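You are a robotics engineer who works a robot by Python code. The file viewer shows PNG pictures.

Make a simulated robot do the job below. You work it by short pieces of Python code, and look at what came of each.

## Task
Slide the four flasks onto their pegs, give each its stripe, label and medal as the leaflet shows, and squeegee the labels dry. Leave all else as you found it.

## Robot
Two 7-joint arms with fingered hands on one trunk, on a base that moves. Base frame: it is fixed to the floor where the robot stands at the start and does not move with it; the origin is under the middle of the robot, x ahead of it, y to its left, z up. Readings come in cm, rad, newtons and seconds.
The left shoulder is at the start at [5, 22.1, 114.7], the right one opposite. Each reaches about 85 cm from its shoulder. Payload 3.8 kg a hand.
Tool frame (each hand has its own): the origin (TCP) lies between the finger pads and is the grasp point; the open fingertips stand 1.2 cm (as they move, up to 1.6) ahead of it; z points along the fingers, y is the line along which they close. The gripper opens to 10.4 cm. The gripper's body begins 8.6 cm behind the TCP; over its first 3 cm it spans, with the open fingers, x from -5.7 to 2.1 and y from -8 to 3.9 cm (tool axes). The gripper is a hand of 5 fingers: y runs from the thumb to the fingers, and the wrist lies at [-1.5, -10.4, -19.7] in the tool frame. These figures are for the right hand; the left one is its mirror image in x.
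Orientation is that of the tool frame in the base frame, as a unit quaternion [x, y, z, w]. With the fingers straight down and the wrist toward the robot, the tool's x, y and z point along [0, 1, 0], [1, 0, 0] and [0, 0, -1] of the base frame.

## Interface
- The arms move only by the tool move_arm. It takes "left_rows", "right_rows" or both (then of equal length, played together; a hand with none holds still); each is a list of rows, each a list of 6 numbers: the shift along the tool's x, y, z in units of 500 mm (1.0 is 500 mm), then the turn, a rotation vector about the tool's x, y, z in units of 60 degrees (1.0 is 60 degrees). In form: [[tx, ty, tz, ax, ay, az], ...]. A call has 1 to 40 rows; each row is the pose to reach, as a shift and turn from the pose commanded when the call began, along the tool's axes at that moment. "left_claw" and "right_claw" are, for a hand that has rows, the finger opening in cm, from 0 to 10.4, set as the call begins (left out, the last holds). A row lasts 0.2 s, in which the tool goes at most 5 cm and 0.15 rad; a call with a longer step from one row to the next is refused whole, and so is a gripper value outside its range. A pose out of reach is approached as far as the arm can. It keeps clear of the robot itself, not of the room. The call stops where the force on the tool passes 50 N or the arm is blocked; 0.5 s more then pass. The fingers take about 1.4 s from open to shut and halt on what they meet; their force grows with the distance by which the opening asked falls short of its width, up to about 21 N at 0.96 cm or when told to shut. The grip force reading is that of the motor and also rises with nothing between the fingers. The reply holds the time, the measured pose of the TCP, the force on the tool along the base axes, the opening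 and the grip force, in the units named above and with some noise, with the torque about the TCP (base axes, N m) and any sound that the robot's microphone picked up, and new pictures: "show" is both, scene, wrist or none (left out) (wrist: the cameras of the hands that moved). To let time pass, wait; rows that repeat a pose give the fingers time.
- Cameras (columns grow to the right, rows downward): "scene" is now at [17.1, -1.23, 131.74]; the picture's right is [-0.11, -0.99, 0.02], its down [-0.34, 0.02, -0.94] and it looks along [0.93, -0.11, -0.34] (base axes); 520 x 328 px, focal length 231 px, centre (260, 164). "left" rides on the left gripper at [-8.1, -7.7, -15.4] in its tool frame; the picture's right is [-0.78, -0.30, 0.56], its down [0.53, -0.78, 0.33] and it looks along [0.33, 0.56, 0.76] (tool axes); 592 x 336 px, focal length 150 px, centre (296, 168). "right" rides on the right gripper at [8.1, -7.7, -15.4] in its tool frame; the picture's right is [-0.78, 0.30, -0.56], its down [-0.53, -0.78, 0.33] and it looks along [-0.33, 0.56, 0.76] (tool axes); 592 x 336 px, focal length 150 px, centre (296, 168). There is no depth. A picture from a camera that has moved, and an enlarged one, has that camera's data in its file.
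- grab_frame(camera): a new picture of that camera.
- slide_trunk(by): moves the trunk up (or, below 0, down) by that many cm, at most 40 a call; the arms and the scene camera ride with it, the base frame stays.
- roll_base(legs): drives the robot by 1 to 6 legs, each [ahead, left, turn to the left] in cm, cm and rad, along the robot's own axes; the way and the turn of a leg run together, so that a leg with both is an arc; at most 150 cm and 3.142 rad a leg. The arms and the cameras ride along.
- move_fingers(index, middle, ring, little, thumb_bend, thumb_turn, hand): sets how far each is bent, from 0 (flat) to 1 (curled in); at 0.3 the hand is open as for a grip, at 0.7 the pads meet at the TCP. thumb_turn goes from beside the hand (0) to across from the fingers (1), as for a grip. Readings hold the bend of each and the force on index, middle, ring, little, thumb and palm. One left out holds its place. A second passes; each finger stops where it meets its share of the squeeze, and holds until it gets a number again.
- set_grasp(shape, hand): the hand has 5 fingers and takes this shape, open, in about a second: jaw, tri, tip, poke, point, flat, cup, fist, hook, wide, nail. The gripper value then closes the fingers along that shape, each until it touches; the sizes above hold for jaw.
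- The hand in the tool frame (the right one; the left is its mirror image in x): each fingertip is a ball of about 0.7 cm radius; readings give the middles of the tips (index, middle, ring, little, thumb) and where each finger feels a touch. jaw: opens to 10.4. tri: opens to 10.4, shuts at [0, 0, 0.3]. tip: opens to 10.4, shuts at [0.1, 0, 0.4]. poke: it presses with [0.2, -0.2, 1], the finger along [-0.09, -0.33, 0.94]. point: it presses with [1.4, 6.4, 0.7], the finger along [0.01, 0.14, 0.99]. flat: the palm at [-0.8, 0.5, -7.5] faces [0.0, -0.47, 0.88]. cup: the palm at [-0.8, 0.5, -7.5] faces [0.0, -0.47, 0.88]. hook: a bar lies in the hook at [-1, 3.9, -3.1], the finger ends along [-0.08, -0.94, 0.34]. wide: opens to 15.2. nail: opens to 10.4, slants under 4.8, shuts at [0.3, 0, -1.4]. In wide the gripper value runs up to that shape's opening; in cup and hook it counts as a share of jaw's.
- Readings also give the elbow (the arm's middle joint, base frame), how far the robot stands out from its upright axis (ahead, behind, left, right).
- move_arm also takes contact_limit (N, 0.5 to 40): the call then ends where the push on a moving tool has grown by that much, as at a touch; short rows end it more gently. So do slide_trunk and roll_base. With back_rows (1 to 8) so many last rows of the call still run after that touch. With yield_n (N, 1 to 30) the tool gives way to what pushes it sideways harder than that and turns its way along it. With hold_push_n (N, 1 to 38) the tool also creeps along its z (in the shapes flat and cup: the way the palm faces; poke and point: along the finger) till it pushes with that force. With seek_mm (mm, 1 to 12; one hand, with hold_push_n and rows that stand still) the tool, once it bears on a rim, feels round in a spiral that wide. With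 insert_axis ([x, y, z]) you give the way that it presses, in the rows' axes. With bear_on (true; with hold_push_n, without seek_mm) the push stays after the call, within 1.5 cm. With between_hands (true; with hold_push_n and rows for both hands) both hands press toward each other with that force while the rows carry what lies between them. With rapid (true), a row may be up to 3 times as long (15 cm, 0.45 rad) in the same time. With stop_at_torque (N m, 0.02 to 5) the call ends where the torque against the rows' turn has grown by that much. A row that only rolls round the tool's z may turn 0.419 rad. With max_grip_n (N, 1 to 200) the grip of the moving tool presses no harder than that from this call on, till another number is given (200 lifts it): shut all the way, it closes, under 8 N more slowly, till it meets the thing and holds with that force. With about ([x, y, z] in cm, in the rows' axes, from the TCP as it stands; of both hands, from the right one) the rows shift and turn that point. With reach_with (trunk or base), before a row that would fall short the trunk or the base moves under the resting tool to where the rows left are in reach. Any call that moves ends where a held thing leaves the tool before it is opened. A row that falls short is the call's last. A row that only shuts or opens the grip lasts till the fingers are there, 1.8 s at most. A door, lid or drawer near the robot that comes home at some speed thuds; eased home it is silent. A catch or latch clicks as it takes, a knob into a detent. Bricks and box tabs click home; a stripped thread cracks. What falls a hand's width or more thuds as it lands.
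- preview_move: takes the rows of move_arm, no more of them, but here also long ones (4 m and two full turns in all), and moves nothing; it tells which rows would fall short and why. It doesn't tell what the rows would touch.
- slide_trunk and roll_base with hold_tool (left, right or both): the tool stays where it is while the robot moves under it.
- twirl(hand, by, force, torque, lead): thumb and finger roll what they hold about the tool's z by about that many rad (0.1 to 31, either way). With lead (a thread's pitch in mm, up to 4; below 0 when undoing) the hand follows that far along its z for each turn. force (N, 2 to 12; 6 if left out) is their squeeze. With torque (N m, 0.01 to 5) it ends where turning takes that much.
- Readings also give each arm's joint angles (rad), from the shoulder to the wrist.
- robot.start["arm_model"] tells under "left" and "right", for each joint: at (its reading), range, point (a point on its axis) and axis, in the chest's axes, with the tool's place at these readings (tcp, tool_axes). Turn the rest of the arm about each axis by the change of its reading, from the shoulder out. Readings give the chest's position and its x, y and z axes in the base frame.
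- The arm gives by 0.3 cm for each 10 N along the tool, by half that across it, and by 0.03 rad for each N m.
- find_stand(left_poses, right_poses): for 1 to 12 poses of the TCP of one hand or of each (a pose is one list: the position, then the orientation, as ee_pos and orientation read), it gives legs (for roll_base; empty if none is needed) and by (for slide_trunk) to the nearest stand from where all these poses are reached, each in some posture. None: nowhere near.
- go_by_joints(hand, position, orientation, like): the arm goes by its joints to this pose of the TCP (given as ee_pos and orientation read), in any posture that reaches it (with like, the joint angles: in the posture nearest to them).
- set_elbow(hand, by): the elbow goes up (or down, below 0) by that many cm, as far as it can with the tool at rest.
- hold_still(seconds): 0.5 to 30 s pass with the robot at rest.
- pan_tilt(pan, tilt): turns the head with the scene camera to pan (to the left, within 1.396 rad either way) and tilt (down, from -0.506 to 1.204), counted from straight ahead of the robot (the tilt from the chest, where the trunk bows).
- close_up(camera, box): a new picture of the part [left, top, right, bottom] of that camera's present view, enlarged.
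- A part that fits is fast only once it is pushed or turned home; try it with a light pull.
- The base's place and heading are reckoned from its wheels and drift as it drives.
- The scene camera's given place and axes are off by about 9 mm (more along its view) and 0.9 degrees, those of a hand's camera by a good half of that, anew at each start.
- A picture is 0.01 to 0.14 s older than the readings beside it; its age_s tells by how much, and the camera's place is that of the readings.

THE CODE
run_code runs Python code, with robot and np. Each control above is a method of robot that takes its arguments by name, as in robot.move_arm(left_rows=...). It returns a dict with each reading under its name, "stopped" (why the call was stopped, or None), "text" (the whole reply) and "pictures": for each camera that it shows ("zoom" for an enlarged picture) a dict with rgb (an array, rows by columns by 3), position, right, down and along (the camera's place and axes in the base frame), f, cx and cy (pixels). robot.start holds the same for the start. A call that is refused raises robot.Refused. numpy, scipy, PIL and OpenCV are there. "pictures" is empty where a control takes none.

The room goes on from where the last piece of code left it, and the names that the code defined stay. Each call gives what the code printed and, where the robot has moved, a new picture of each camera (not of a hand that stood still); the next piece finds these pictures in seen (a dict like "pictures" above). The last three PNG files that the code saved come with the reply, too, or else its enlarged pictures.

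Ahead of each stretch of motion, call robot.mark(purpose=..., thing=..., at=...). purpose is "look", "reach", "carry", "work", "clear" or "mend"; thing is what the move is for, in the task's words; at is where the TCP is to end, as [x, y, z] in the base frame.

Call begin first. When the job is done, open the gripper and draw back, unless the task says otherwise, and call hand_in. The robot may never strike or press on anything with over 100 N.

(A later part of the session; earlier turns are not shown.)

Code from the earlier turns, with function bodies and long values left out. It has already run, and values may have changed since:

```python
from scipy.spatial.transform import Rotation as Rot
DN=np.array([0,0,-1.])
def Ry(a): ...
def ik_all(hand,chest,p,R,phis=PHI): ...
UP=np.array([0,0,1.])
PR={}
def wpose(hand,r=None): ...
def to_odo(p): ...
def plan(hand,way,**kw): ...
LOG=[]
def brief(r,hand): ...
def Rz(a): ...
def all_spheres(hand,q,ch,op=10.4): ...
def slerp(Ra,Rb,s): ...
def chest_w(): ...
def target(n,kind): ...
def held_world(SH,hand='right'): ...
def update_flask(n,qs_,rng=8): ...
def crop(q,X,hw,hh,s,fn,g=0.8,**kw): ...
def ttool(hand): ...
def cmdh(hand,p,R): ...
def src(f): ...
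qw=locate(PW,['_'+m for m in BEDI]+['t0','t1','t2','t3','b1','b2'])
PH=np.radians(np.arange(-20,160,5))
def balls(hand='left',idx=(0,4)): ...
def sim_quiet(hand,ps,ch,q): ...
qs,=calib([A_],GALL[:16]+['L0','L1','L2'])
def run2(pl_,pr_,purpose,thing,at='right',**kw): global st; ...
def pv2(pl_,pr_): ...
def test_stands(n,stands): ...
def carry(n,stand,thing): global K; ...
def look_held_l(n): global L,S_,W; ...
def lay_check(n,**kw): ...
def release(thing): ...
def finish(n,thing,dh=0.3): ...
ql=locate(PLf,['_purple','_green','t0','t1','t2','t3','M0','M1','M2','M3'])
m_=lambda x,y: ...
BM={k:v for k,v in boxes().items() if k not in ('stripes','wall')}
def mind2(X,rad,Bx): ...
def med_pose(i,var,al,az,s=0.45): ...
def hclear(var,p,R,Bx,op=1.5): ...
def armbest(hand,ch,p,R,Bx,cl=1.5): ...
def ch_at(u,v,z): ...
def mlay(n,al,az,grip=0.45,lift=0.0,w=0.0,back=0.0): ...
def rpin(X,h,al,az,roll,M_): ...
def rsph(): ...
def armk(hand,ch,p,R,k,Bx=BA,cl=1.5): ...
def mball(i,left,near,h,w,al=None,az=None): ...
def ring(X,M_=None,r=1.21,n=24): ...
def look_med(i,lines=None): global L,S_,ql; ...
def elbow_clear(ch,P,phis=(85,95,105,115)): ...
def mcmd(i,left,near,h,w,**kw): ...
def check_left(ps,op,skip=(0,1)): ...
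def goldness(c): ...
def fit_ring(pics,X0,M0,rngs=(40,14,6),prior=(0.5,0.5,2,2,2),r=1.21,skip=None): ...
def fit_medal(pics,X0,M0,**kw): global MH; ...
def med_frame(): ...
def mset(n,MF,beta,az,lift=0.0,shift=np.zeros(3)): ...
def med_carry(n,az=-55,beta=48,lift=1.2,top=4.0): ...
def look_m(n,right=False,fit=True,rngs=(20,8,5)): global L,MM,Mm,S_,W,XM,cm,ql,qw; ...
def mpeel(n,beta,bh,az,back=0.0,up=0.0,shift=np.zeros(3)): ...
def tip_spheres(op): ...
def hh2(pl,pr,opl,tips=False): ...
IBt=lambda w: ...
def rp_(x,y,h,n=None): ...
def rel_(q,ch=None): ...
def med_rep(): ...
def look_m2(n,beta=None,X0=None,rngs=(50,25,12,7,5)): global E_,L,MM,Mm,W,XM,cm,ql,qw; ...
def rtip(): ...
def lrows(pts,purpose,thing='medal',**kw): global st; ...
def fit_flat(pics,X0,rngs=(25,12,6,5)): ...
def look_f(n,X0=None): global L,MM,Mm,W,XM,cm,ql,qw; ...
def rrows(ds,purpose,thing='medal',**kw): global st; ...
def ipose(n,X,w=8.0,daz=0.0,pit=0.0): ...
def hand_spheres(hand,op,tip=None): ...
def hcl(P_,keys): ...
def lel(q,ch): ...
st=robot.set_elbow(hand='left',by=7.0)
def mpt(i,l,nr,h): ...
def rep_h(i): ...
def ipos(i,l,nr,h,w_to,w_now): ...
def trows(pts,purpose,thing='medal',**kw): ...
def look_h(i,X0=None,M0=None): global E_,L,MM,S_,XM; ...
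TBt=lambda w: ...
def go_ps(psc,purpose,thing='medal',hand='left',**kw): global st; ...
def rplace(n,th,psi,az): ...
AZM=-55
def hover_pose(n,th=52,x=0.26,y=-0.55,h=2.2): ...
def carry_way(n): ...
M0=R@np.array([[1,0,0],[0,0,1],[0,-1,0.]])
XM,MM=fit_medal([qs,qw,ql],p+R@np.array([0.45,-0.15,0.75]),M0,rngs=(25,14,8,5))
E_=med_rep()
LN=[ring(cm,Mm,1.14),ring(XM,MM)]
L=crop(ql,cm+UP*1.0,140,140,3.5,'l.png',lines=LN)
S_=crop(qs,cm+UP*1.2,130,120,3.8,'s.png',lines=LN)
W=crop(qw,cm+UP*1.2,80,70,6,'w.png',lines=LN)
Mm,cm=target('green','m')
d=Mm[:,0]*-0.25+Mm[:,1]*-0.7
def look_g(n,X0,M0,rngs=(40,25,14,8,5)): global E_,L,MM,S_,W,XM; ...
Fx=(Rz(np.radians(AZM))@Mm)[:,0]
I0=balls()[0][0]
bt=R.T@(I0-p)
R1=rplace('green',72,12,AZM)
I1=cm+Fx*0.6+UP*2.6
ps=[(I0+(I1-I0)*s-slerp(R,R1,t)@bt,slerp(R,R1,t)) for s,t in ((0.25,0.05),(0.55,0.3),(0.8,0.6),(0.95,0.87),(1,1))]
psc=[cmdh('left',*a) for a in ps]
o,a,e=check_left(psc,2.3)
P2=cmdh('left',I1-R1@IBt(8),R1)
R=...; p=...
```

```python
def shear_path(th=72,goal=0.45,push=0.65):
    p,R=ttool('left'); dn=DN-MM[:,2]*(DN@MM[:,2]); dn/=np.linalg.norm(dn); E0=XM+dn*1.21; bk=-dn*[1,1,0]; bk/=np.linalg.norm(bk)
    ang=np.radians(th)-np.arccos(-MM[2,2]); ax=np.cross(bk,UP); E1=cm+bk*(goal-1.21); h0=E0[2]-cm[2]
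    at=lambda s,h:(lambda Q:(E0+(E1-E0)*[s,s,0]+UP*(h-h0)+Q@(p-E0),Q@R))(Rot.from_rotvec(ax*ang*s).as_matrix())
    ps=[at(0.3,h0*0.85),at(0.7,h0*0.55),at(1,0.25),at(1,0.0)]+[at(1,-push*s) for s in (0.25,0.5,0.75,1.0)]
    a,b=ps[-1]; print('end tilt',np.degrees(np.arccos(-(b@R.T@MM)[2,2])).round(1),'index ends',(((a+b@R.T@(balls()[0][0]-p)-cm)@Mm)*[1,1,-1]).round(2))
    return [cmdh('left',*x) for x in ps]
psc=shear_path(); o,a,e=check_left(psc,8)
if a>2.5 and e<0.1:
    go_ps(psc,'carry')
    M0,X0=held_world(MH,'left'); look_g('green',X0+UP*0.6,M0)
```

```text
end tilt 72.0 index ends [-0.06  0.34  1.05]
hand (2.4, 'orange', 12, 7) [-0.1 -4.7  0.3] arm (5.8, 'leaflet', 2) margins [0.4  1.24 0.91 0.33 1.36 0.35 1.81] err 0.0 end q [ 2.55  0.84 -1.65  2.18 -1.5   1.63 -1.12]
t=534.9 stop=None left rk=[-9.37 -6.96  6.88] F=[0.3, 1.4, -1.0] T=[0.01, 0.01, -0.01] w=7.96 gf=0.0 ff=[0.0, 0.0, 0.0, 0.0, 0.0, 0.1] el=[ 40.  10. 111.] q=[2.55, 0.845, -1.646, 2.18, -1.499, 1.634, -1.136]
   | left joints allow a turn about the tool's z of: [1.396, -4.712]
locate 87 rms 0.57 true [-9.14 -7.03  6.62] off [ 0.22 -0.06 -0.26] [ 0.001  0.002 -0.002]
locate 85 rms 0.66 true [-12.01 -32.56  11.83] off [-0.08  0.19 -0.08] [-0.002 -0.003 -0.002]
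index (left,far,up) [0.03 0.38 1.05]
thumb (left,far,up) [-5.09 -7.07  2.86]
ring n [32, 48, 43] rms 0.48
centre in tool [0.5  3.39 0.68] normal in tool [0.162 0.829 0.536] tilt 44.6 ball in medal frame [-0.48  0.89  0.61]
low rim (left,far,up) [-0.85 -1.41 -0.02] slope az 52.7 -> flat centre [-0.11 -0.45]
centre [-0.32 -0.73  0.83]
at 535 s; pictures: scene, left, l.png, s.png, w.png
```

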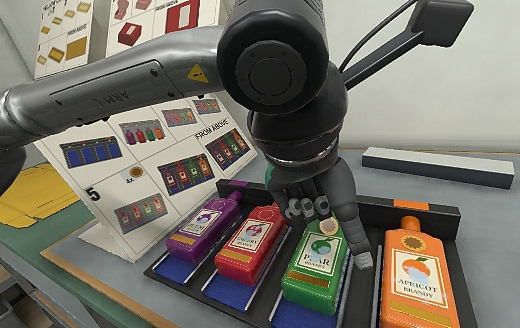

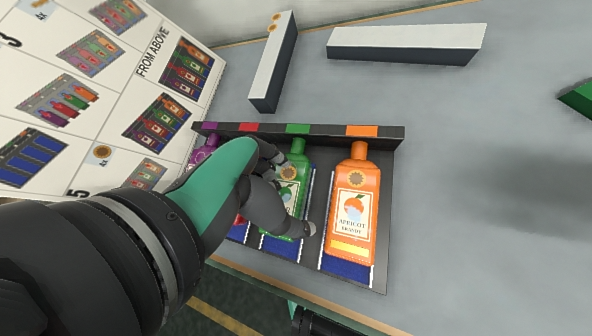

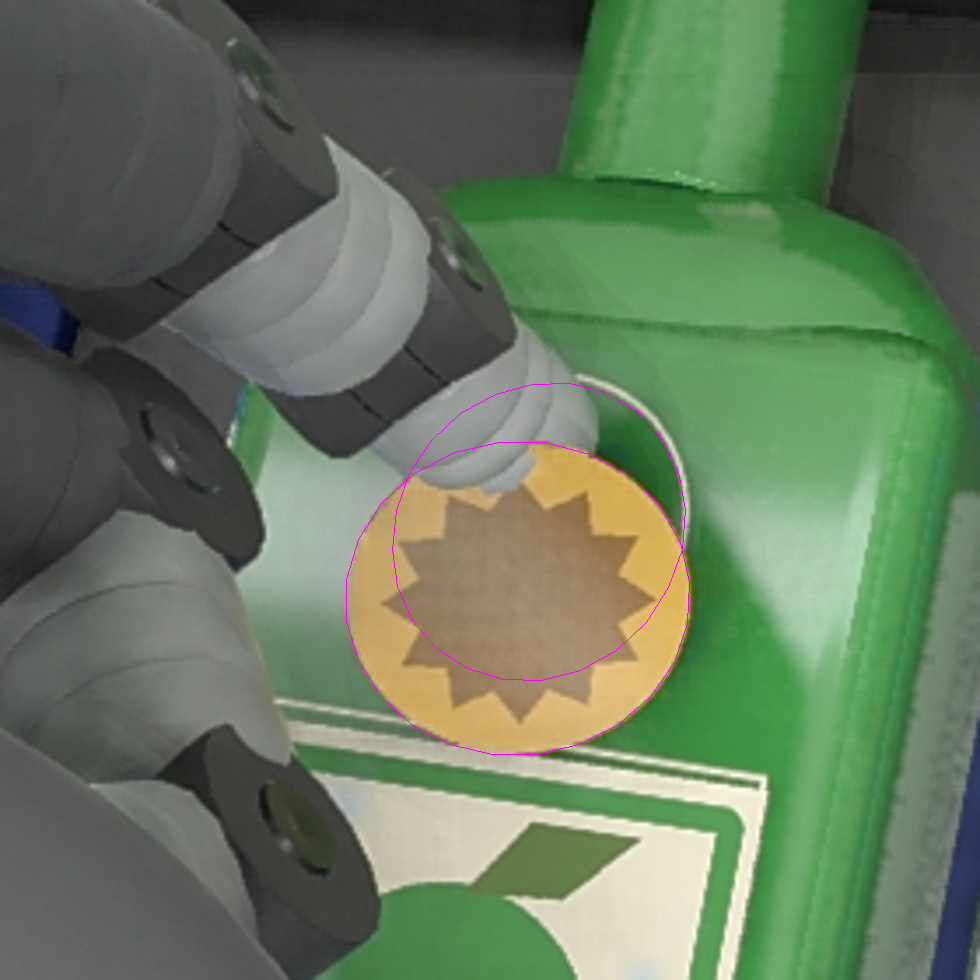

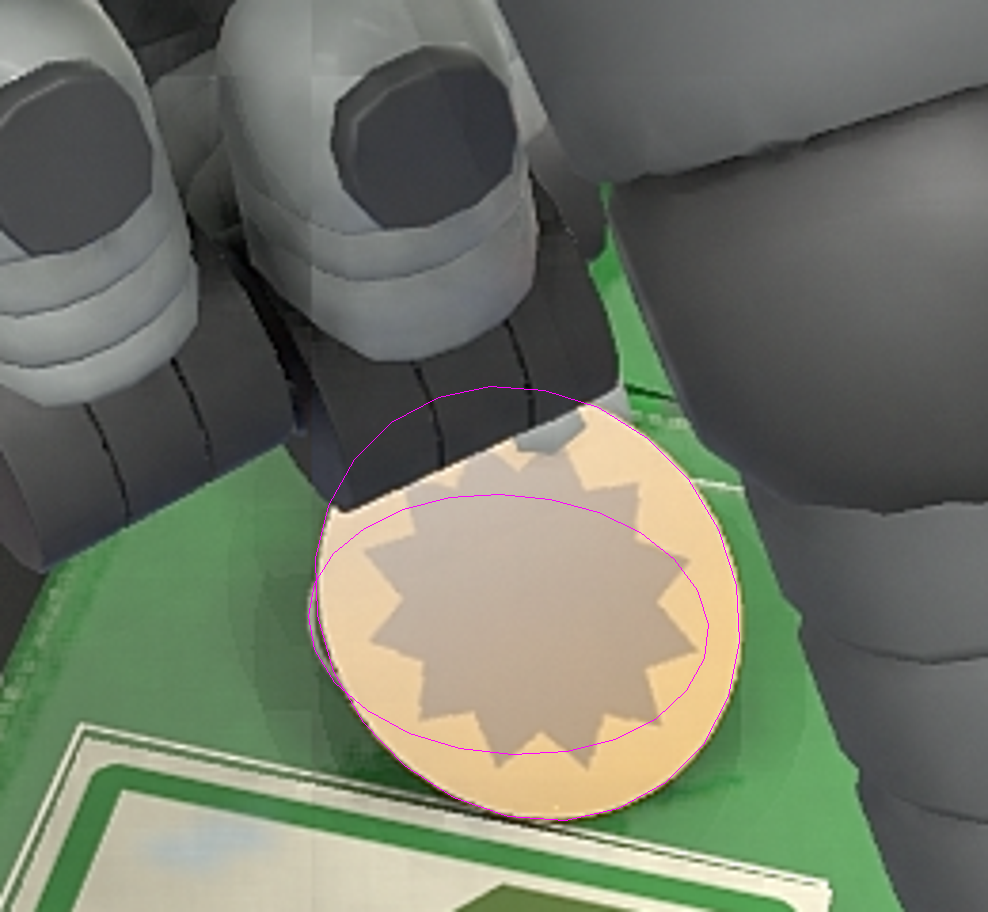

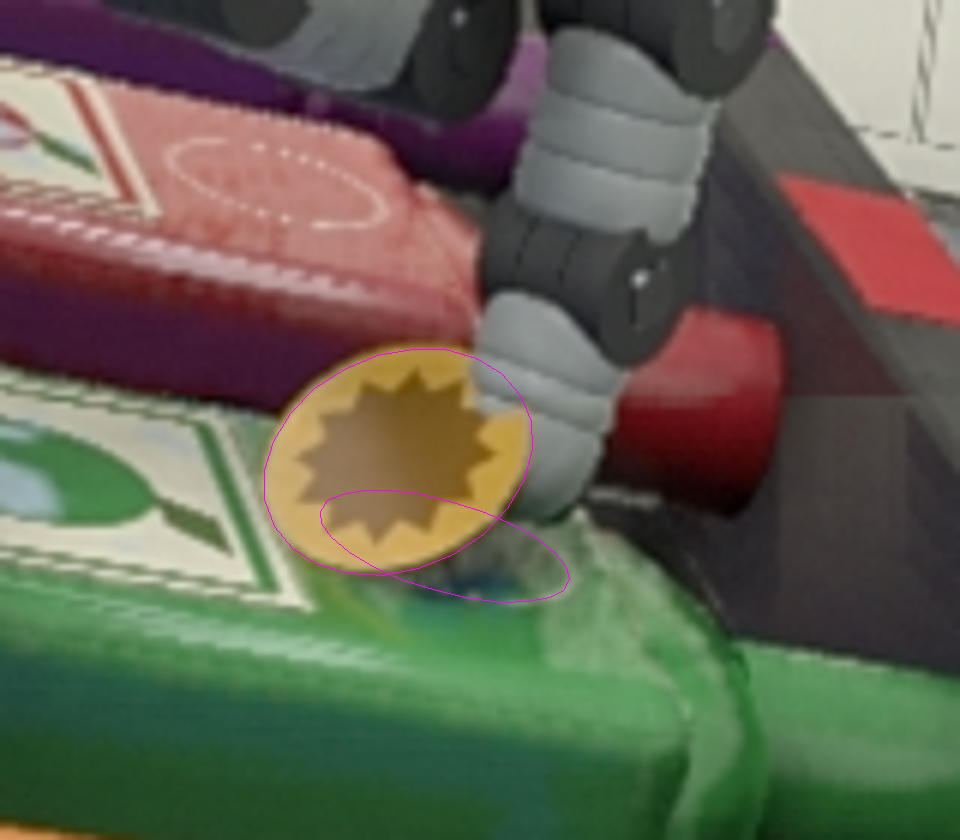

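```python
p,R=ttool('left'); Fx=(Rz(np.radians(AZM))@Mm)[:,0]; Fy=np.cross(UP,Fx)
Ie=p+R@IBt(10.4); print((((Ie-cm)@Mm)*[1,1,-1]).round(2))
ps=[]
for s,a_ in ((0,0),(0.4,2),(0.8,4.5),(1,6),(1,6)):
    R_=Rot.from_rotvec(-Fy*np.radians(a_)).as_matrix()@R; ps.append((Ie-Fx*0.25*s-R_@IBt(10.4),R_))
a,b=ps[-1]; print('thumb',(((a+b@TBt(10.4)-cm)@Mm)*[1,1,-1]).round(2))
psc=[cmdh('left',*x) for x in ps]; o,a,e=check_left(psc,10.4)
if a>2.5 and e<0.1 and o>0.3:
    go_ps(psc,'carry',left_claw=10.4)
    look_g('green',XM+Fx*0.7-UP*0.15,Rz(np.radians(AZM))@Mm@Ry(np.radians(33)),rngs=(60,40,25,14,8,5))
```

```text
[0.72 1.41 0.83]
thumb [-5.99 -8.19  1.95]
hand (1.5, 'orange', 12, 3) [-0.1 -5.9  0.3] arm (5.8, 'leaflet', 2) margins [0.39 1.22 0.9  0.27 1.28 0.36 1.86] err 0.0 end q [ 2.57  0.82 -1.66  2.24 -1.58  1.65 -1.07]
t=536.5 stop=None left rk=[-9.73 -7.25  6.15] F=[0.4, -0.1, -1.0] T=[-0.02, 0.0, 0.01] w=9.71 gf=0.0 ff=[0.0, 0.0, 0.1, 0.0, 0.0, 0.1] el=[ 41.  10. 111.] q=[2.566, 0.822, -1.66, 2.248, -1.58, 1.649, -1.07]
   | left joints allow a turn about the tool's z of: [1.571, -4.538]
locate 77 rms 0.45 true [-9.45 -7.25  6.13] off [ 0.28  0.   -0.02] [ 0.001  0.001 -0.002]
locate 83 rms 0.7 true [-11.98 -32.53  11.82] off [-0.06  0.22 -0.09] [-0.003 -0.003 -0.003]
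index (left,far,up) [0.42 1.07 0.99]
thumb (left,far,up) [-6.   -8.29  2.2 ]
ring n [28, 48, 44] rms 0.45
centre in tool [0.28 3.97 0.65] normal in tool [0.286 0.629 0.723] tilt 34.0 ball in medal frame [1.48 0.26 0.58]
low rim (left,far,up) [-1.04 -1.03  0.  ] slope az 44.0 -> flat centre [-0.17 -0.19]
centre [-0.32 -0.33  0.68]
at 561 s; pictures: scene, left, l.png, s.png, w.png
```

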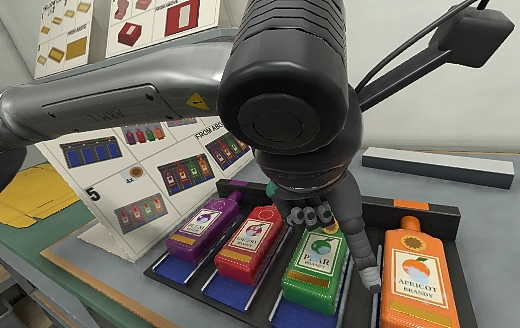

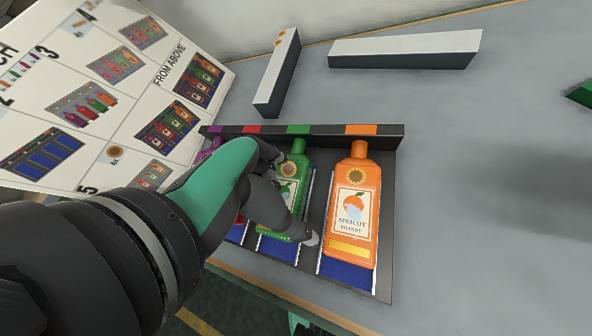

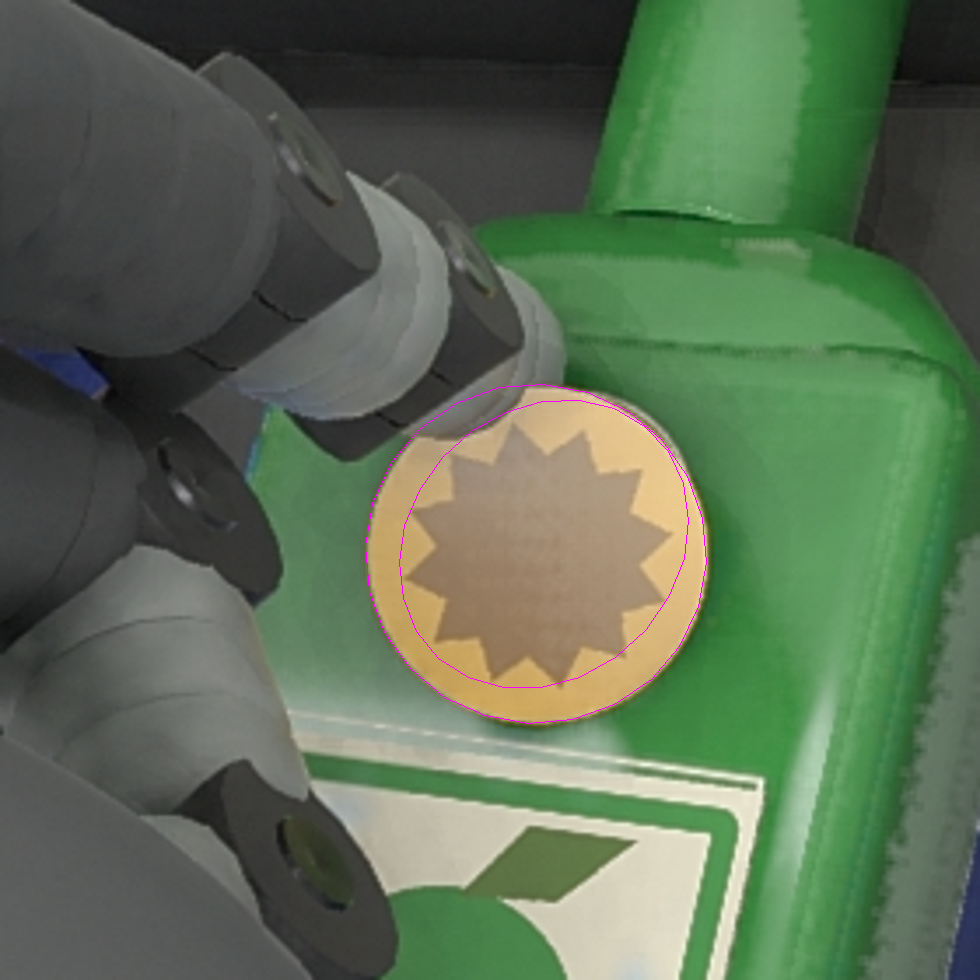

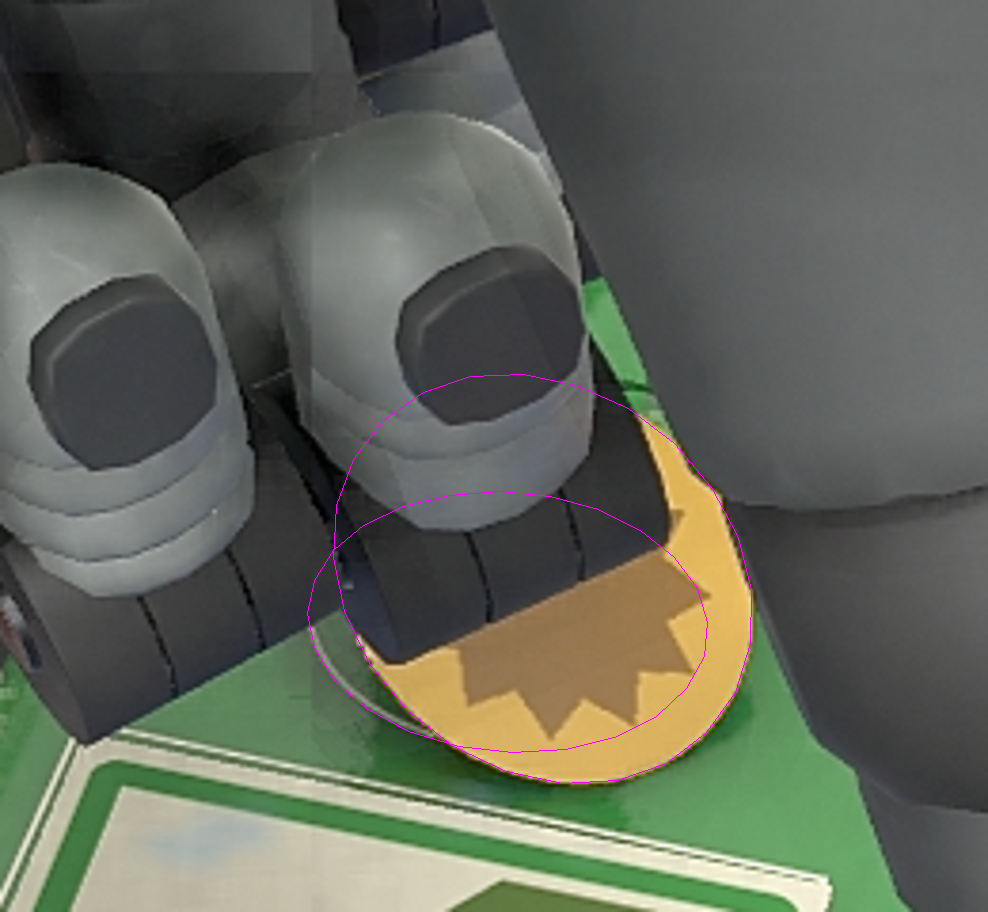

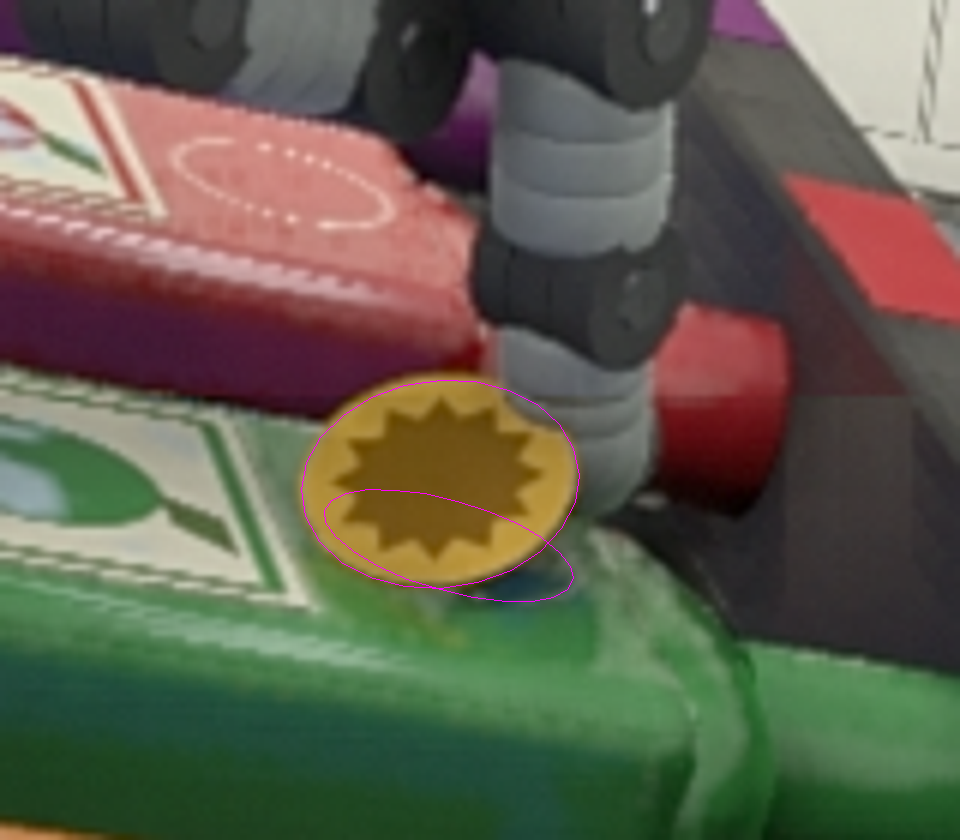

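```python
I0=balls()[0][0]; Fb=(Rz(np.radians(-50))@Mm)[:,0]
lrows([I0+Fb*s for s in (0.15,0.35,0.55,0.7)],'clear')
import time; t_=time.time()
look_m('green',right=True,fit=False); print(time.time()-t_)
```

```text
t=562.5 stop=None left rk=[-9.15 -6.94  6.11] F=[0.3, -0.3, -0.9] T=[-0.01, -0.01, -0.02] w=9.71 gf=0.1 ff=[0.1, 0.1, 0.0, 0.0, 0.0, 0.2] el=[ 41.   9. 111.] q=[2.56, 0.829, -1.665, 2.234, -1.59, 1.644, -1.089]
   | left joints allow a turn about the tool's z of: [1.396, -4.538]
locate 72 rms 0.53 true [-8.87 -6.88  6.06] off [ 0.28  0.05 -0.05] [ 0.001 -0.001 -0.004]
locate 82 rms 0.65 true [-11.99 -32.56  11.82] off [-0.07  0.2  -0.09] [-0.002 -0.003 -0.002]
index (left,far,up) [0.79 1.65 0.93]
thumb (left,far,up) [-5.62 -7.71  2.13]
107.58783102035522
at 586 s; pictures: scene, left, l.png, s.png, w.png
```

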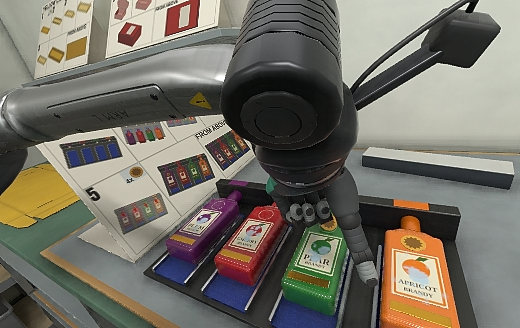

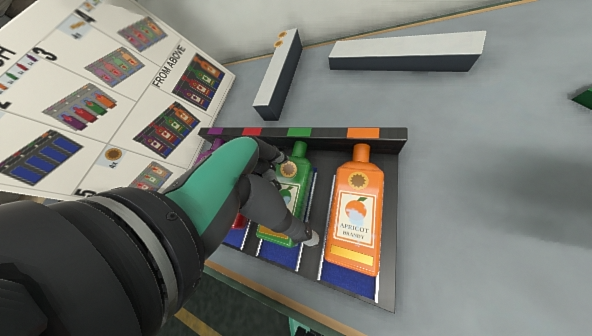

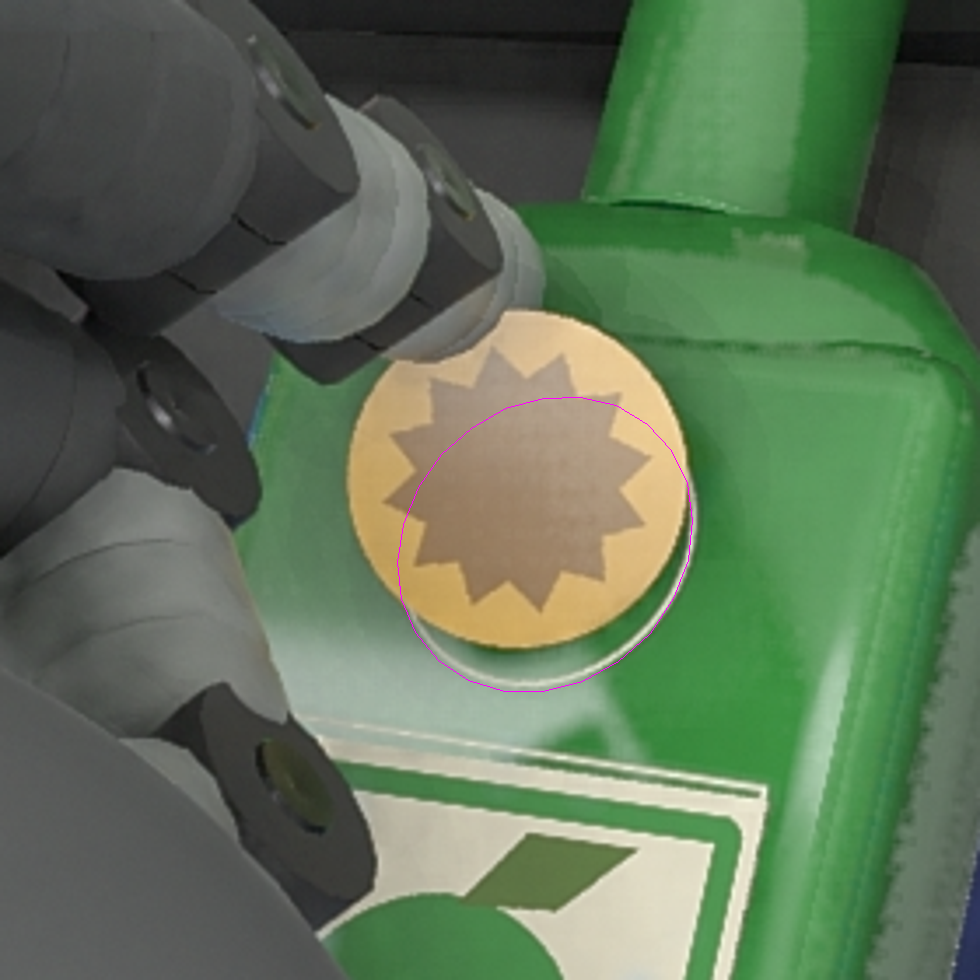

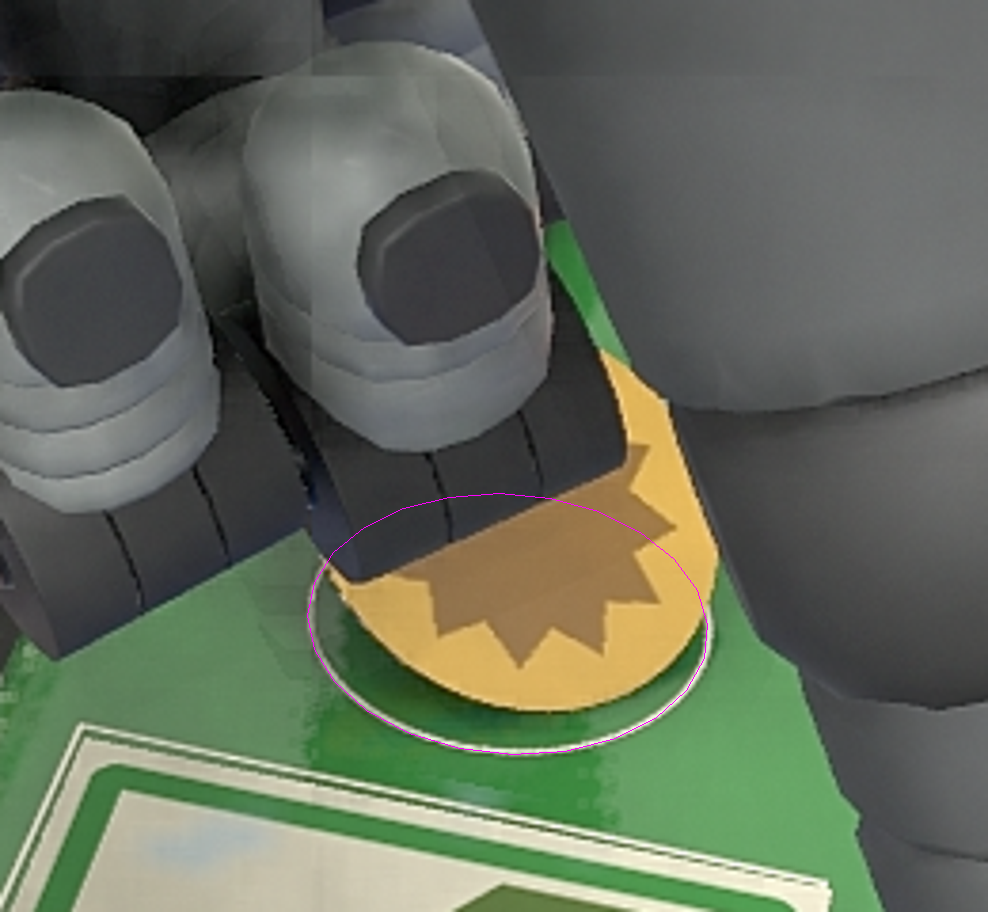

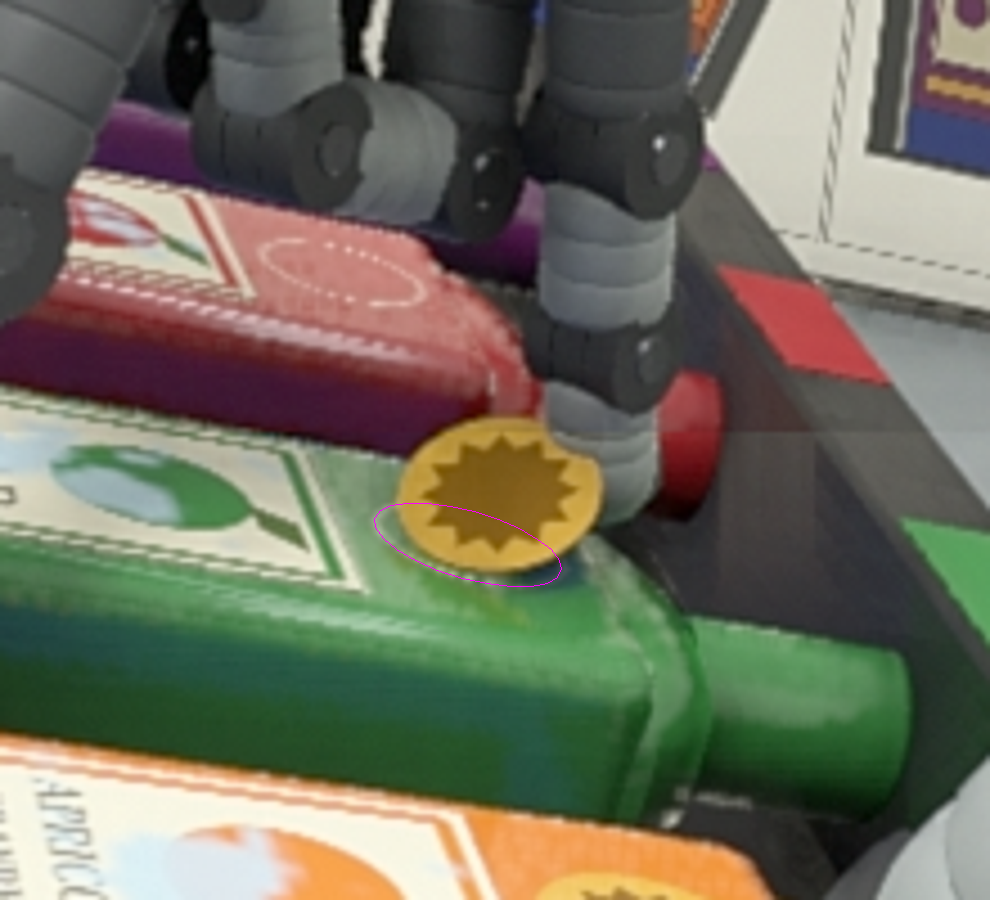

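```python
XM,MM=fit_medal([qs,qw,ql],XM+Fb*0.68,MM,rngs=(25,14,8,5)); E_=med_rep(); print('centre',(((XM-cm)@Mm)*[1,1,-1]).round(2))
ch=chest_w(); PLw=ttool('left'); S=rsph(); q0=np.array(st['right_joint angles']); print(q0,rel_(q0))
o=[]
for al in (42,48,55):
    for az in (-25,-15,-5,5):
        for roll in (0,15,30,45):
            P_=rpin(cm-Fb*0.15,-0.5,al,az,roll,Mm); X=P_[0]+S[:,:3]@P_[1].T; e=mind2(X[2:],S[2:,3],BM); P2=rpin(cm-Fb*0.15,0.7,al,az,roll,Mm)
            o.append((hh2(PLw,P2,9.7),al,az,roll,e,armk('right',ch,*P_,1)[:2]))
o.sort(key=lambda a:-min(a[0][0],a[4][0])); [print(a) for a in o[:12]]
```

```text
ring n [29, 48, 43] rms 0.47
centre in tool [0.25 3.92 0.62] normal in tool [0.279 0.62  0.733] tilt 33.3 ball in medal frame [1.5  0.24 0.63]
low rim (left,far,up) [-0.71 -0.49  0.  ] slope az 45.1 -> flat centre [0.15 0.36]
centre [0.01 0.22 0.66]
[ 1.337  1.426 -0.705  1.983 -0.339  1.082  2.386] (array([ 29.2, -83.3,  97. ]), array([ 57.8, -69.9, 106.5]))
((0.51, [1.0, 3.1, -3.0], [0.2, 1.4, -1.2]), 48, 5, 45, (1.0, 'orange', 12), (0.36, 105))
((0.48, [1.0, 3.1, -3.0], [0.2, 1.4, -1.2]), 48, -5, 45, (1.0, 'orange', 12), (0.46, 100))
((0.38, [-0.5, 6.3, -3.6], [-1.0, 3.1, -3.0]), 48, -15, 45, (0.6, 'rackwall', 10), (0.55, 120))
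((0.37, [1.0, 3.1, -3.0], [0.2, 1.4, -1.2]), 55, 5, 45, (1.5, 'green', 7), (0.39, 110))
((0.33, [1.0, 3.1, -3.0], [0.2, 1.4, -1.2]), 55, -5, 45, (1.4, 'green', 7), (0.49, 100))
((0.6, [1.0, 3.1, -3.0], [0.2, 1.4, -1.2]), 42, -15, 45, (0.3, 'rackwall', 10), (0.59, 115))
((0.63, [1.0, 3.1, -3.0], [0.2, 1.4, -1.2]), 42, -5, 45, (0.3, 'orange', 12), (0.45, 100))
((0.64, [1.0, 3.1, -3.0], [0.2, 1.4, -1.2]), 42, 5, 45, (0.3, 'orange', 12), (0.33, 95))
((0.24, [1.0, 3.1, -3.0], [0.2, 1.4, -1.2]), 48, 5, 30, (0.5, 'orange', 12), (0.42, 100))
((0.22, [1.0, 3.1, -3.0], [0.2, 1.4, -1.2]), 48, -5, 30, (0.5, 'orange', 12), (0.55, 115))
((0.09, [1.0, 3.1, -3.0], [0.2, 1.4, -1.2]), 55, 5, 30, (1.4, 'orange', 12), (0.45, 100))
((-0.0, [1.0, 3.1, -3.0], [0.2, 1.4, -1.2]), 48, -5, 15, (0.3, 'orange', 12), (0.66, 110))
at 586 s; pictures: none, as the robot has not moved
```

```python
p,R=ttool('left'); I0=balls()[0][0]; bt=R.T@(I0-p); res=[]
for pit in (0,12,24):
  for rol in (0,10):
   for yaw in (0,-15):
    R_=Rz(np.radians(yaw))@Rot.from_rotvec(Fy*np.radians(pit)).as_matrix()@Rot.from_rotvec(-Fx*np.radians(rol)).as_matrix()@R; PLw=(I0-R_@bt,R_); o=[]
    Sl=tip_spheres(9.7); Xl=PLw[0]+Sl[:,:3]@R_.T
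    for al in (48,55):
        for az in (-15,-5,5):
            for roll in (15,30,45):
                P_=rpin(cm-Fb*0.15,-0.5,al,az,roll,Mm); X=P_[0]+S[:,:3]@P_[1].T; e=mind2(X[2:],S[2:,3],BM); P2=rpin(cm-Fb*0.15,0.7,al,az,roll,Mm)
                o.append((hh2(PLw,P2,9.7)[0],al,az,roll,e[0]))
    o.sort(key=lambda a:-min(a[0],a[4])); print(pit,rol,yaw,(R_[:,0]@UP).round(2),'env',mind2(Xl[1:],Sl[1:,3],BM),armk('left',ch,*PLw,1,Bx=BM)[:2],o[:3])
```

```text
0 0 0 -0.23 env (1.5, 'orange', 13) (0.28, 115) [(0.51, 48, 5, 45, 1.0), (0.48, 48, -5, 45, 1.0), (0.38, 48, -15, 45, 0.6)]
0 0 -15 -0.23 env (1.2, 'green', 13) (0.23, 100) [(0.93, 48, 5, 45, 1.0), (0.69, 55, 5, 45, 1.5), (0.62, 48, -5, 45, 1.0)]
0 10 0 -0.4 env (1.5, 'green', 0) (0.16, 120) [(0.9, 48, 5, 45, 1.0), (0.86, 48, -5, 45, 1.0), (0.75, 55, 5, 45, 1.5)]
0 10 -15 -0.4 env (1.2, 'green', 13) (0.14, 100) [(1.16, 55, 5, 45, 1.5), (1.25, 48, -5, 45, 1.0), (1.34, 48, 5, 45, 1.0)]
12 0 0 -0.23 env (1.3, 'green', 0) (0.38, 110) [(0.66, 48, 5, 45, 1.0), (0.6, 48, -5, 45, 1.0), (0.53, 48, -15, 45, 0.6)]
12 0 -15 -0.23 env (1.3, 'green', 0) (0.4, 105) [(1.02, 48, 5, 45, 1.0), (0.94, 48, -5, 45, 1.0), (0.82, 55, 5, 45, 1.5)]
12 10 0 -0.39 env (1.2, 'green', 0) (0.29, 100) [(0.98, 48, 5, 45, 1.0), (0.92, 48, -5, 45, 1.0), (0.8, 55, 5, 45, 1.5)]
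12 10 -15 -0.39 env (1.2, 'green', 0) (0.31, 80) [(1.18, 55, 5, 45, 1.5), (1.08, 55, -5, 45, 1.4), (1.29, 48, -5, 45, 1.0)]
24 0 0 -0.21 env (1.0, 'green', 0) (0.41, 105) [(0.96, 48, 5, 45, 1.0), (0.87, 48, -5, 45, 1.0), (0.67, 55, -5, 45, 1.4)]
24 0 -15 -0.21 env (1.0, 'green', 0) (0.41, 100) [(1.03, 55, 5, 45, 1.5), (1.13, 48, -5, 45, 1.0), (1.24, 48, 5, 45, 1.0)]
24 10 0 -0.36 env (0.9, 'green', 0) (0.44, 100) [(1.11, 48, -5, 45, 1.0), (1.2, 48, 5, 45, 1.0), (0.9, 55, -5, 45, 1.4)]
24 10 -15 -0.36 env (0.9, 'green', 0) (0.49, 95) [(1.32, 55, 5, 45, 1.5), (1.21, 55, -5, 45, 1.4), (1.13, 55, 5, 30, 1.4)]
at 586 s; pictures: none, as the robot has not moved
```

```python
RAL,RAZ,RRO=52,-5,42
def rpose(x,y,h,n=None):
    M_,c_=(Mm,cm) if n is None else target(n,'m'); return cmdh('right',*rpin(c_+M_[:,0]*x+M_[:,1]*y,h,RAL,RAZ,RRO,M_))
RL2=Rz(np.radians(-12))@Rot.from_rotvec(Fy*np.radians(14)).as_matrix()@Rot.from_rotvec(-Fx*np.radians(8)).as_matrix()@R
I1=I0-Mm[:,0]*0.08-Mm[:,1]*0.29+UP*0.05
pl_=[cmdh('left',I0+(I1-I0)*s-slerp(R,RL2,s)@bt,slerp(R,RL2,s)) for s in (0.1,0.3,0.55,0.8,0.95,1)]
Hr=rpose(-1.0,-0.3,1.5); Ar=(Hr[0]-Mm[:,0]*6+Mm[:,1]*1.5+UP*1.2,Hr[1])
pr_,_=plan('right',[(*Ar,3),Hr],v=2.8,w=0.125,v0=0.5,v1=0.3)
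pr,Rr=wpose('right'); Qs,mg,el=ik_all('right',ch,pr,Rr,PH)
for i in range(len(PH)):
    q=Qs[i,1]; e=rel_(q)[0]
    if 96<e[2]<110 and mg[i,1]>0:
        Q,m,er=sim_quiet('right',pr_+[rpose(-0.2,-0.2,-0.8)],ch,q); print(np.degrees(PH[i]).round(),e,mg[i,1].round(2),'->',Q[-1].round(2),m.min().round(2),rel_(Q[-1])[0],min(mind2(*[x[-6:] for x in all_spheres('right',q_,ch,0)],BM) for q_ in Q))
print([(hh2(pl_[min(k,5)],P_,9.7,True)[0],mind2(P_[0]+S[:,:3]@P_[1].T,S[:,3],BM)[0]) for k,P_ in enumerate(pr_)])
check_left(pl_,9.7)
```

```text
70.0 [ 29.1 -83.3  97.6] 0.53 -> [ 2.57  0.61 -2.13  2.03 -0.54  0.02  2.98] 0.0 [ 44.2 -69.1 112.5] (2.6, 'table', 2)
75.0 [ 28.6 -83.4  99.6] 0.53 -> [ 2.57  0.61 -2.13  2.03 -0.54  0.02  2.98] 0.0 [ 44.2 -69.1 112.5] (7.9, 'table', 2)
80.0 [ 28.2 -83.3 101.7] 0.21 -> [ 2.58  0.6  -2.14  2.03 -0.04  0.02  2.49] 0.22 [ 44.1 -69.  112.7] (11.9, 'table', 3)
[(16.22, 10.8), (16.03, 10.3), (15.84, 9.9), (14.41, 7.9), (12.81, 5.8), (11.25, 4.2), (9.96, 3.5), (8.14, 3.0), (5.49, 2.6), (3.33, 2.2), (1.88, 1.7), (1.09, 1.5)]
hand (1.8, 'orange', 12, 0) [-0.1 -5.5  0.3] arm (5.4, 'leaflet', 2) margins [0.41 1.25 0.91 0.28 1.29 0.38 1.59] err 0.0 end q [ 2.48  1.05 -1.59  2.18 -1.4   1.47 -1.41]
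at 586 s; pictures: none, as the robot has not moved
```

```python
PLw=(I1-RL2@bt,RL2); qa=Qs[int(np.argmin(np.abs(np.degrees(PH)-75))),1]
for RAL,RAZ,RRO in ((52,-15,42),(52,-15,30),(55,-25,35),(55,-15,25),(50,-10,25),(58,-20,30),(55,-5,20),(55,0,10)):
    Hr=rpose(-1.0,-0.3,1.5); Ar=(Hr[0]-Mm[:,0]*6+Mm[:,1]*1.5+UP*1.2,Hr[1]); pr_,_=plan('right',[(*Ar,3),Hr],v=2.8,w=0.125,v0=0.5,v1=0.3); Pp=rpose(-0.2,-0.2,-0.6)
    Q,m,er=sim_quiet('right',pr_+[Pp],ch,qa); X=Pp[0]+S[:,:3]@Pp[1].T
    print(RAL,RAZ,RRO,Q[-1].round(2),m.min().round(2),rel_(Q[-1])[0],min(mind2(*[x[-6:] for x in all_spheres('right',q_,ch,0)],BM) for q_ in Q),hh2(PLw,rpin(cm-Fb*0.3,0.7,RAL,RAZ,RRO,Mm),9.7),mind2(X[2:],S[2:,3],BM))
```

```text
52 -15 42 [ 2.25  0.67 -1.81  1.89 -0.67  0.32  2.88] 0.1 [ 46.4 -70.5 105.8] (7.3, 'table', 2) (0.72, [-0.5, 6.3, -3.6], [-1.0, 3.1, -3.0]) (0.9, 'rackwall', 10)
52 -15 30 [ 2.11  0.66 -1.68  1.81 -0.53  0.46  2.51] 0.46 [ 47.3 -70.2 102.7] (6.7, 'table', 2) (0.58, [-0.5, 6.3, -3.6], [-1.0, 3.1, -3.0]) (1.0, 'orange', 12)
55 -25 35 [ 2.11  0.59 -1.65  1.69 -0.51  0.65  2.49] 0.48 [ 48.4 -68.4 102.9] (6.8, 'table', 2) (0.06, [-0.5, 6.3, -3.6], [-1.0, 3.1, -3.0]) (1.1, 'rackwall', 10)
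55 -15 25 [ 2.11  0.63 -1.66  1.77 -0.55  0.54  2.45] 0.52 [ 47.7 -69.5 102.9] (6.7, 'table', 2) (0.43, [-0.5, 6.3, -3.6], [-1.0, 3.1, -3.0]) (1.2, 'orange', 12)
50 -10 25 [ 2.09  0.69 -1.67  1.85 -0.51  0.39  2.44] 0.52 [ 47.  -70.9 102.1] (6.4, 'table', 2) (0.86, [-0.5, 6.3, -3.6], [-1.0, 3.1, -3.0]) (0.6, 'orange', 12)
58 -20 30 [ 2.14  0.6  -1.67  1.72 -0.58  0.61  2.53] 0.45 [ 48.1 -68.6 103.8] (7.0, 'table', 2) (0.12, [-0.5, 6.3, -3.6], [-1.0, 3.1, -3.0]) (1.5, 'rackwall', 10)
55 -5 20 [ 2.18  0.68 -1.73  1.88 -0.65  0.37  2.58] 0.4 [ 46.8 -70.5 104.3] (7.0, 'table', 2) (0.74, [1.0, 3.1, -3.0], [0.2, 1.4, -1.2]) (1.2, 'orange', 12)
55 0 10 [ 2.15  0.68 -1.7   1.87 -0.64  0.39  2.44] 0.52 [ 46.9 -70.6 103.6] (6.8, 'table', 2) (0.68, [1.0, 3.1, -3.0], [0.2, 1.4, -1.2]) (1.1, 'orange', 12)
at 586 s; pictures: none, as the robot has not moved
```

```python
RAL,RAZ,RRO=55,-5,20
Hr=rpose(-1.0,-0.3,1.5); Ar=(Hr[0]-Mm[:,0]*6+Mm[:,1]*1.5+UP*1.2,Hr[1]); pr_,_=plan('right',[(*Ar,3),Hr],v=2.8,w=0.125,v0=0.5,v1=0.3)
def rcheck(pr_,extra=[]):
    Q,m,er=sim_quiet('right',pr_+extra,chest_w(),np.array(st['right_joint angles'])); c=min(mind2(*[x[-6:] for x in all_spheres('right',q_,chest_w(),0)],BM) for q_ in Q); S=rsph()
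    hc=min(mind2(P_[0]+S[:,:3]@P_[1].T,S[:,3],BM) for P_ in pr_); print(Q[-1].round(2),m.min().round(2),rel_(Q[-1])[0],c,'hand',hc,round(er,2)); return c[0]
c_=rcheck(pr_,[rpose(-0.2,-0.2,-0.6)])
if c_<3.5:
    robot.mark(purpose='reach',thing='medal',at=[float(x) for x in to_odo(Hr[0]).round(1)])
    st=robot.set_elbow(hand='right',by=3.0); LOG.append(st); brief(st,'right')
    pr_,_=plan('right',[(*Ar,3),Hr],v=2.8,w=0.125,v0=0.5,v1=0.3); c_=rcheck(pr_,[rpose(-0.2,-0.2,-0.6)])
print([hh2(pl_[min(k,5)],P_,9.7,True)[0] for k,P_ in enumerate(pr_)])
if c_>=3.5:
    run2(pl_,pr_,'reach','medal')
    look_m2('green',33,X0=XM-Mm[:,0]*0.08-Mm[:,1]*0.29)
```

```text
[ 1.73  0.64 -1.23  1.88 -1.27  0.64  2.96] 0.03 [ 47.6 -69.8  94.7] (-0.6, 'table', 2) hand (1.5, 'green', 0) 0.0
t=588.4 stop=None right rk=[-11.91 -32.75  11.89] F=[-0.9, -0.9, -0.3] T=[-0.03, 0.02, 0.0] w=0.01 gf=0.1 ff=[0.0, 0.0, 0.0, 0.0, 0.0, 0.0] el=[ 29. -83.  99.] q=[2.093, 1.475, -1.494, 1.984, -0.222, 1.059, 2.299]
[ 2.2   0.68 -1.74  1.88 -0.65  0.37  2.58] 0.39 [ 46.9 -70.6 104.3] (6.8, 'table', 2) hand (1.5, 'green', 0) 0.0
[16.13, 15.81, 15.63, 14.42, 12.82, 11.26, 9.97, 8.15, 5.49, 3.34, 1.88, 1.09]
t=591.5 stop=None left rk=[-9.62 -5.81  7.5 ] F=[0.3, -0.3, -0.9] T=[0.0, -0.01, 0.01] w=9.71 gf=0.1 ff=[0.1, 0.0, 0.0, 0.0, 0.1, 0.1] el=[ 38.  13. 108.] q=[2.492, 1.047, -1.6, 2.175, -1.386, 1.459, -1.419]
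   | left joints allow a turn about the tool's z of: [1.222, -4.363]
   | right joints allow a turn about the tool's z of: [0.524, -6.109]
t=591.5 stop=None right rk=[-6.22 -6.34  6.79] F=[-0.4, -0.4, 0.2] T=[-0.01, 0.02, 0.02] w=0.01 gf=0.1 ff=[0.1, 0.1, 0.0, 0.0, 0.1, 0.0] el=[ 47. -71. 105.] q=[2.21, 0.7, -1.702, 1.883, -0.665, 0.415, 2.623]
   | left joints allow a turn about the tool's z of: [1.222, -4.363]
   | right joints allow a turn about the tool's z of: [0.524, -6.109]
locate 73 rms 0.6 true [-9.44 -5.82  7.39] off [ 0.18 -0.02 -0.1 ] [ 0.005 -0.003  0.   ]
locate 58 rms 0.63 true [-6.17 -6.17  6.63] off [ 0.05  0.16 -0.16] [-0.003 -0.006  0.001]
ring n [36, 31] rms 0.63
centre in tool [0.32 4.14 0.83] normal in tool [0.149 0.869 0.471] tilt 40.9 ball in medal frame [1.22 0.29 0.85]
low rim (left,far,up) [-0.16 -0.96  0.02] slope az 71.9 -> flat centre [0.21 0.19]
centre [ 0.12 -0.09  0.81]
index [0.6  1.33 0.99] right tip [-1.38 -0.37  2.02]
at 608 s; pictures: scene, right, left, l.png, w.png
```

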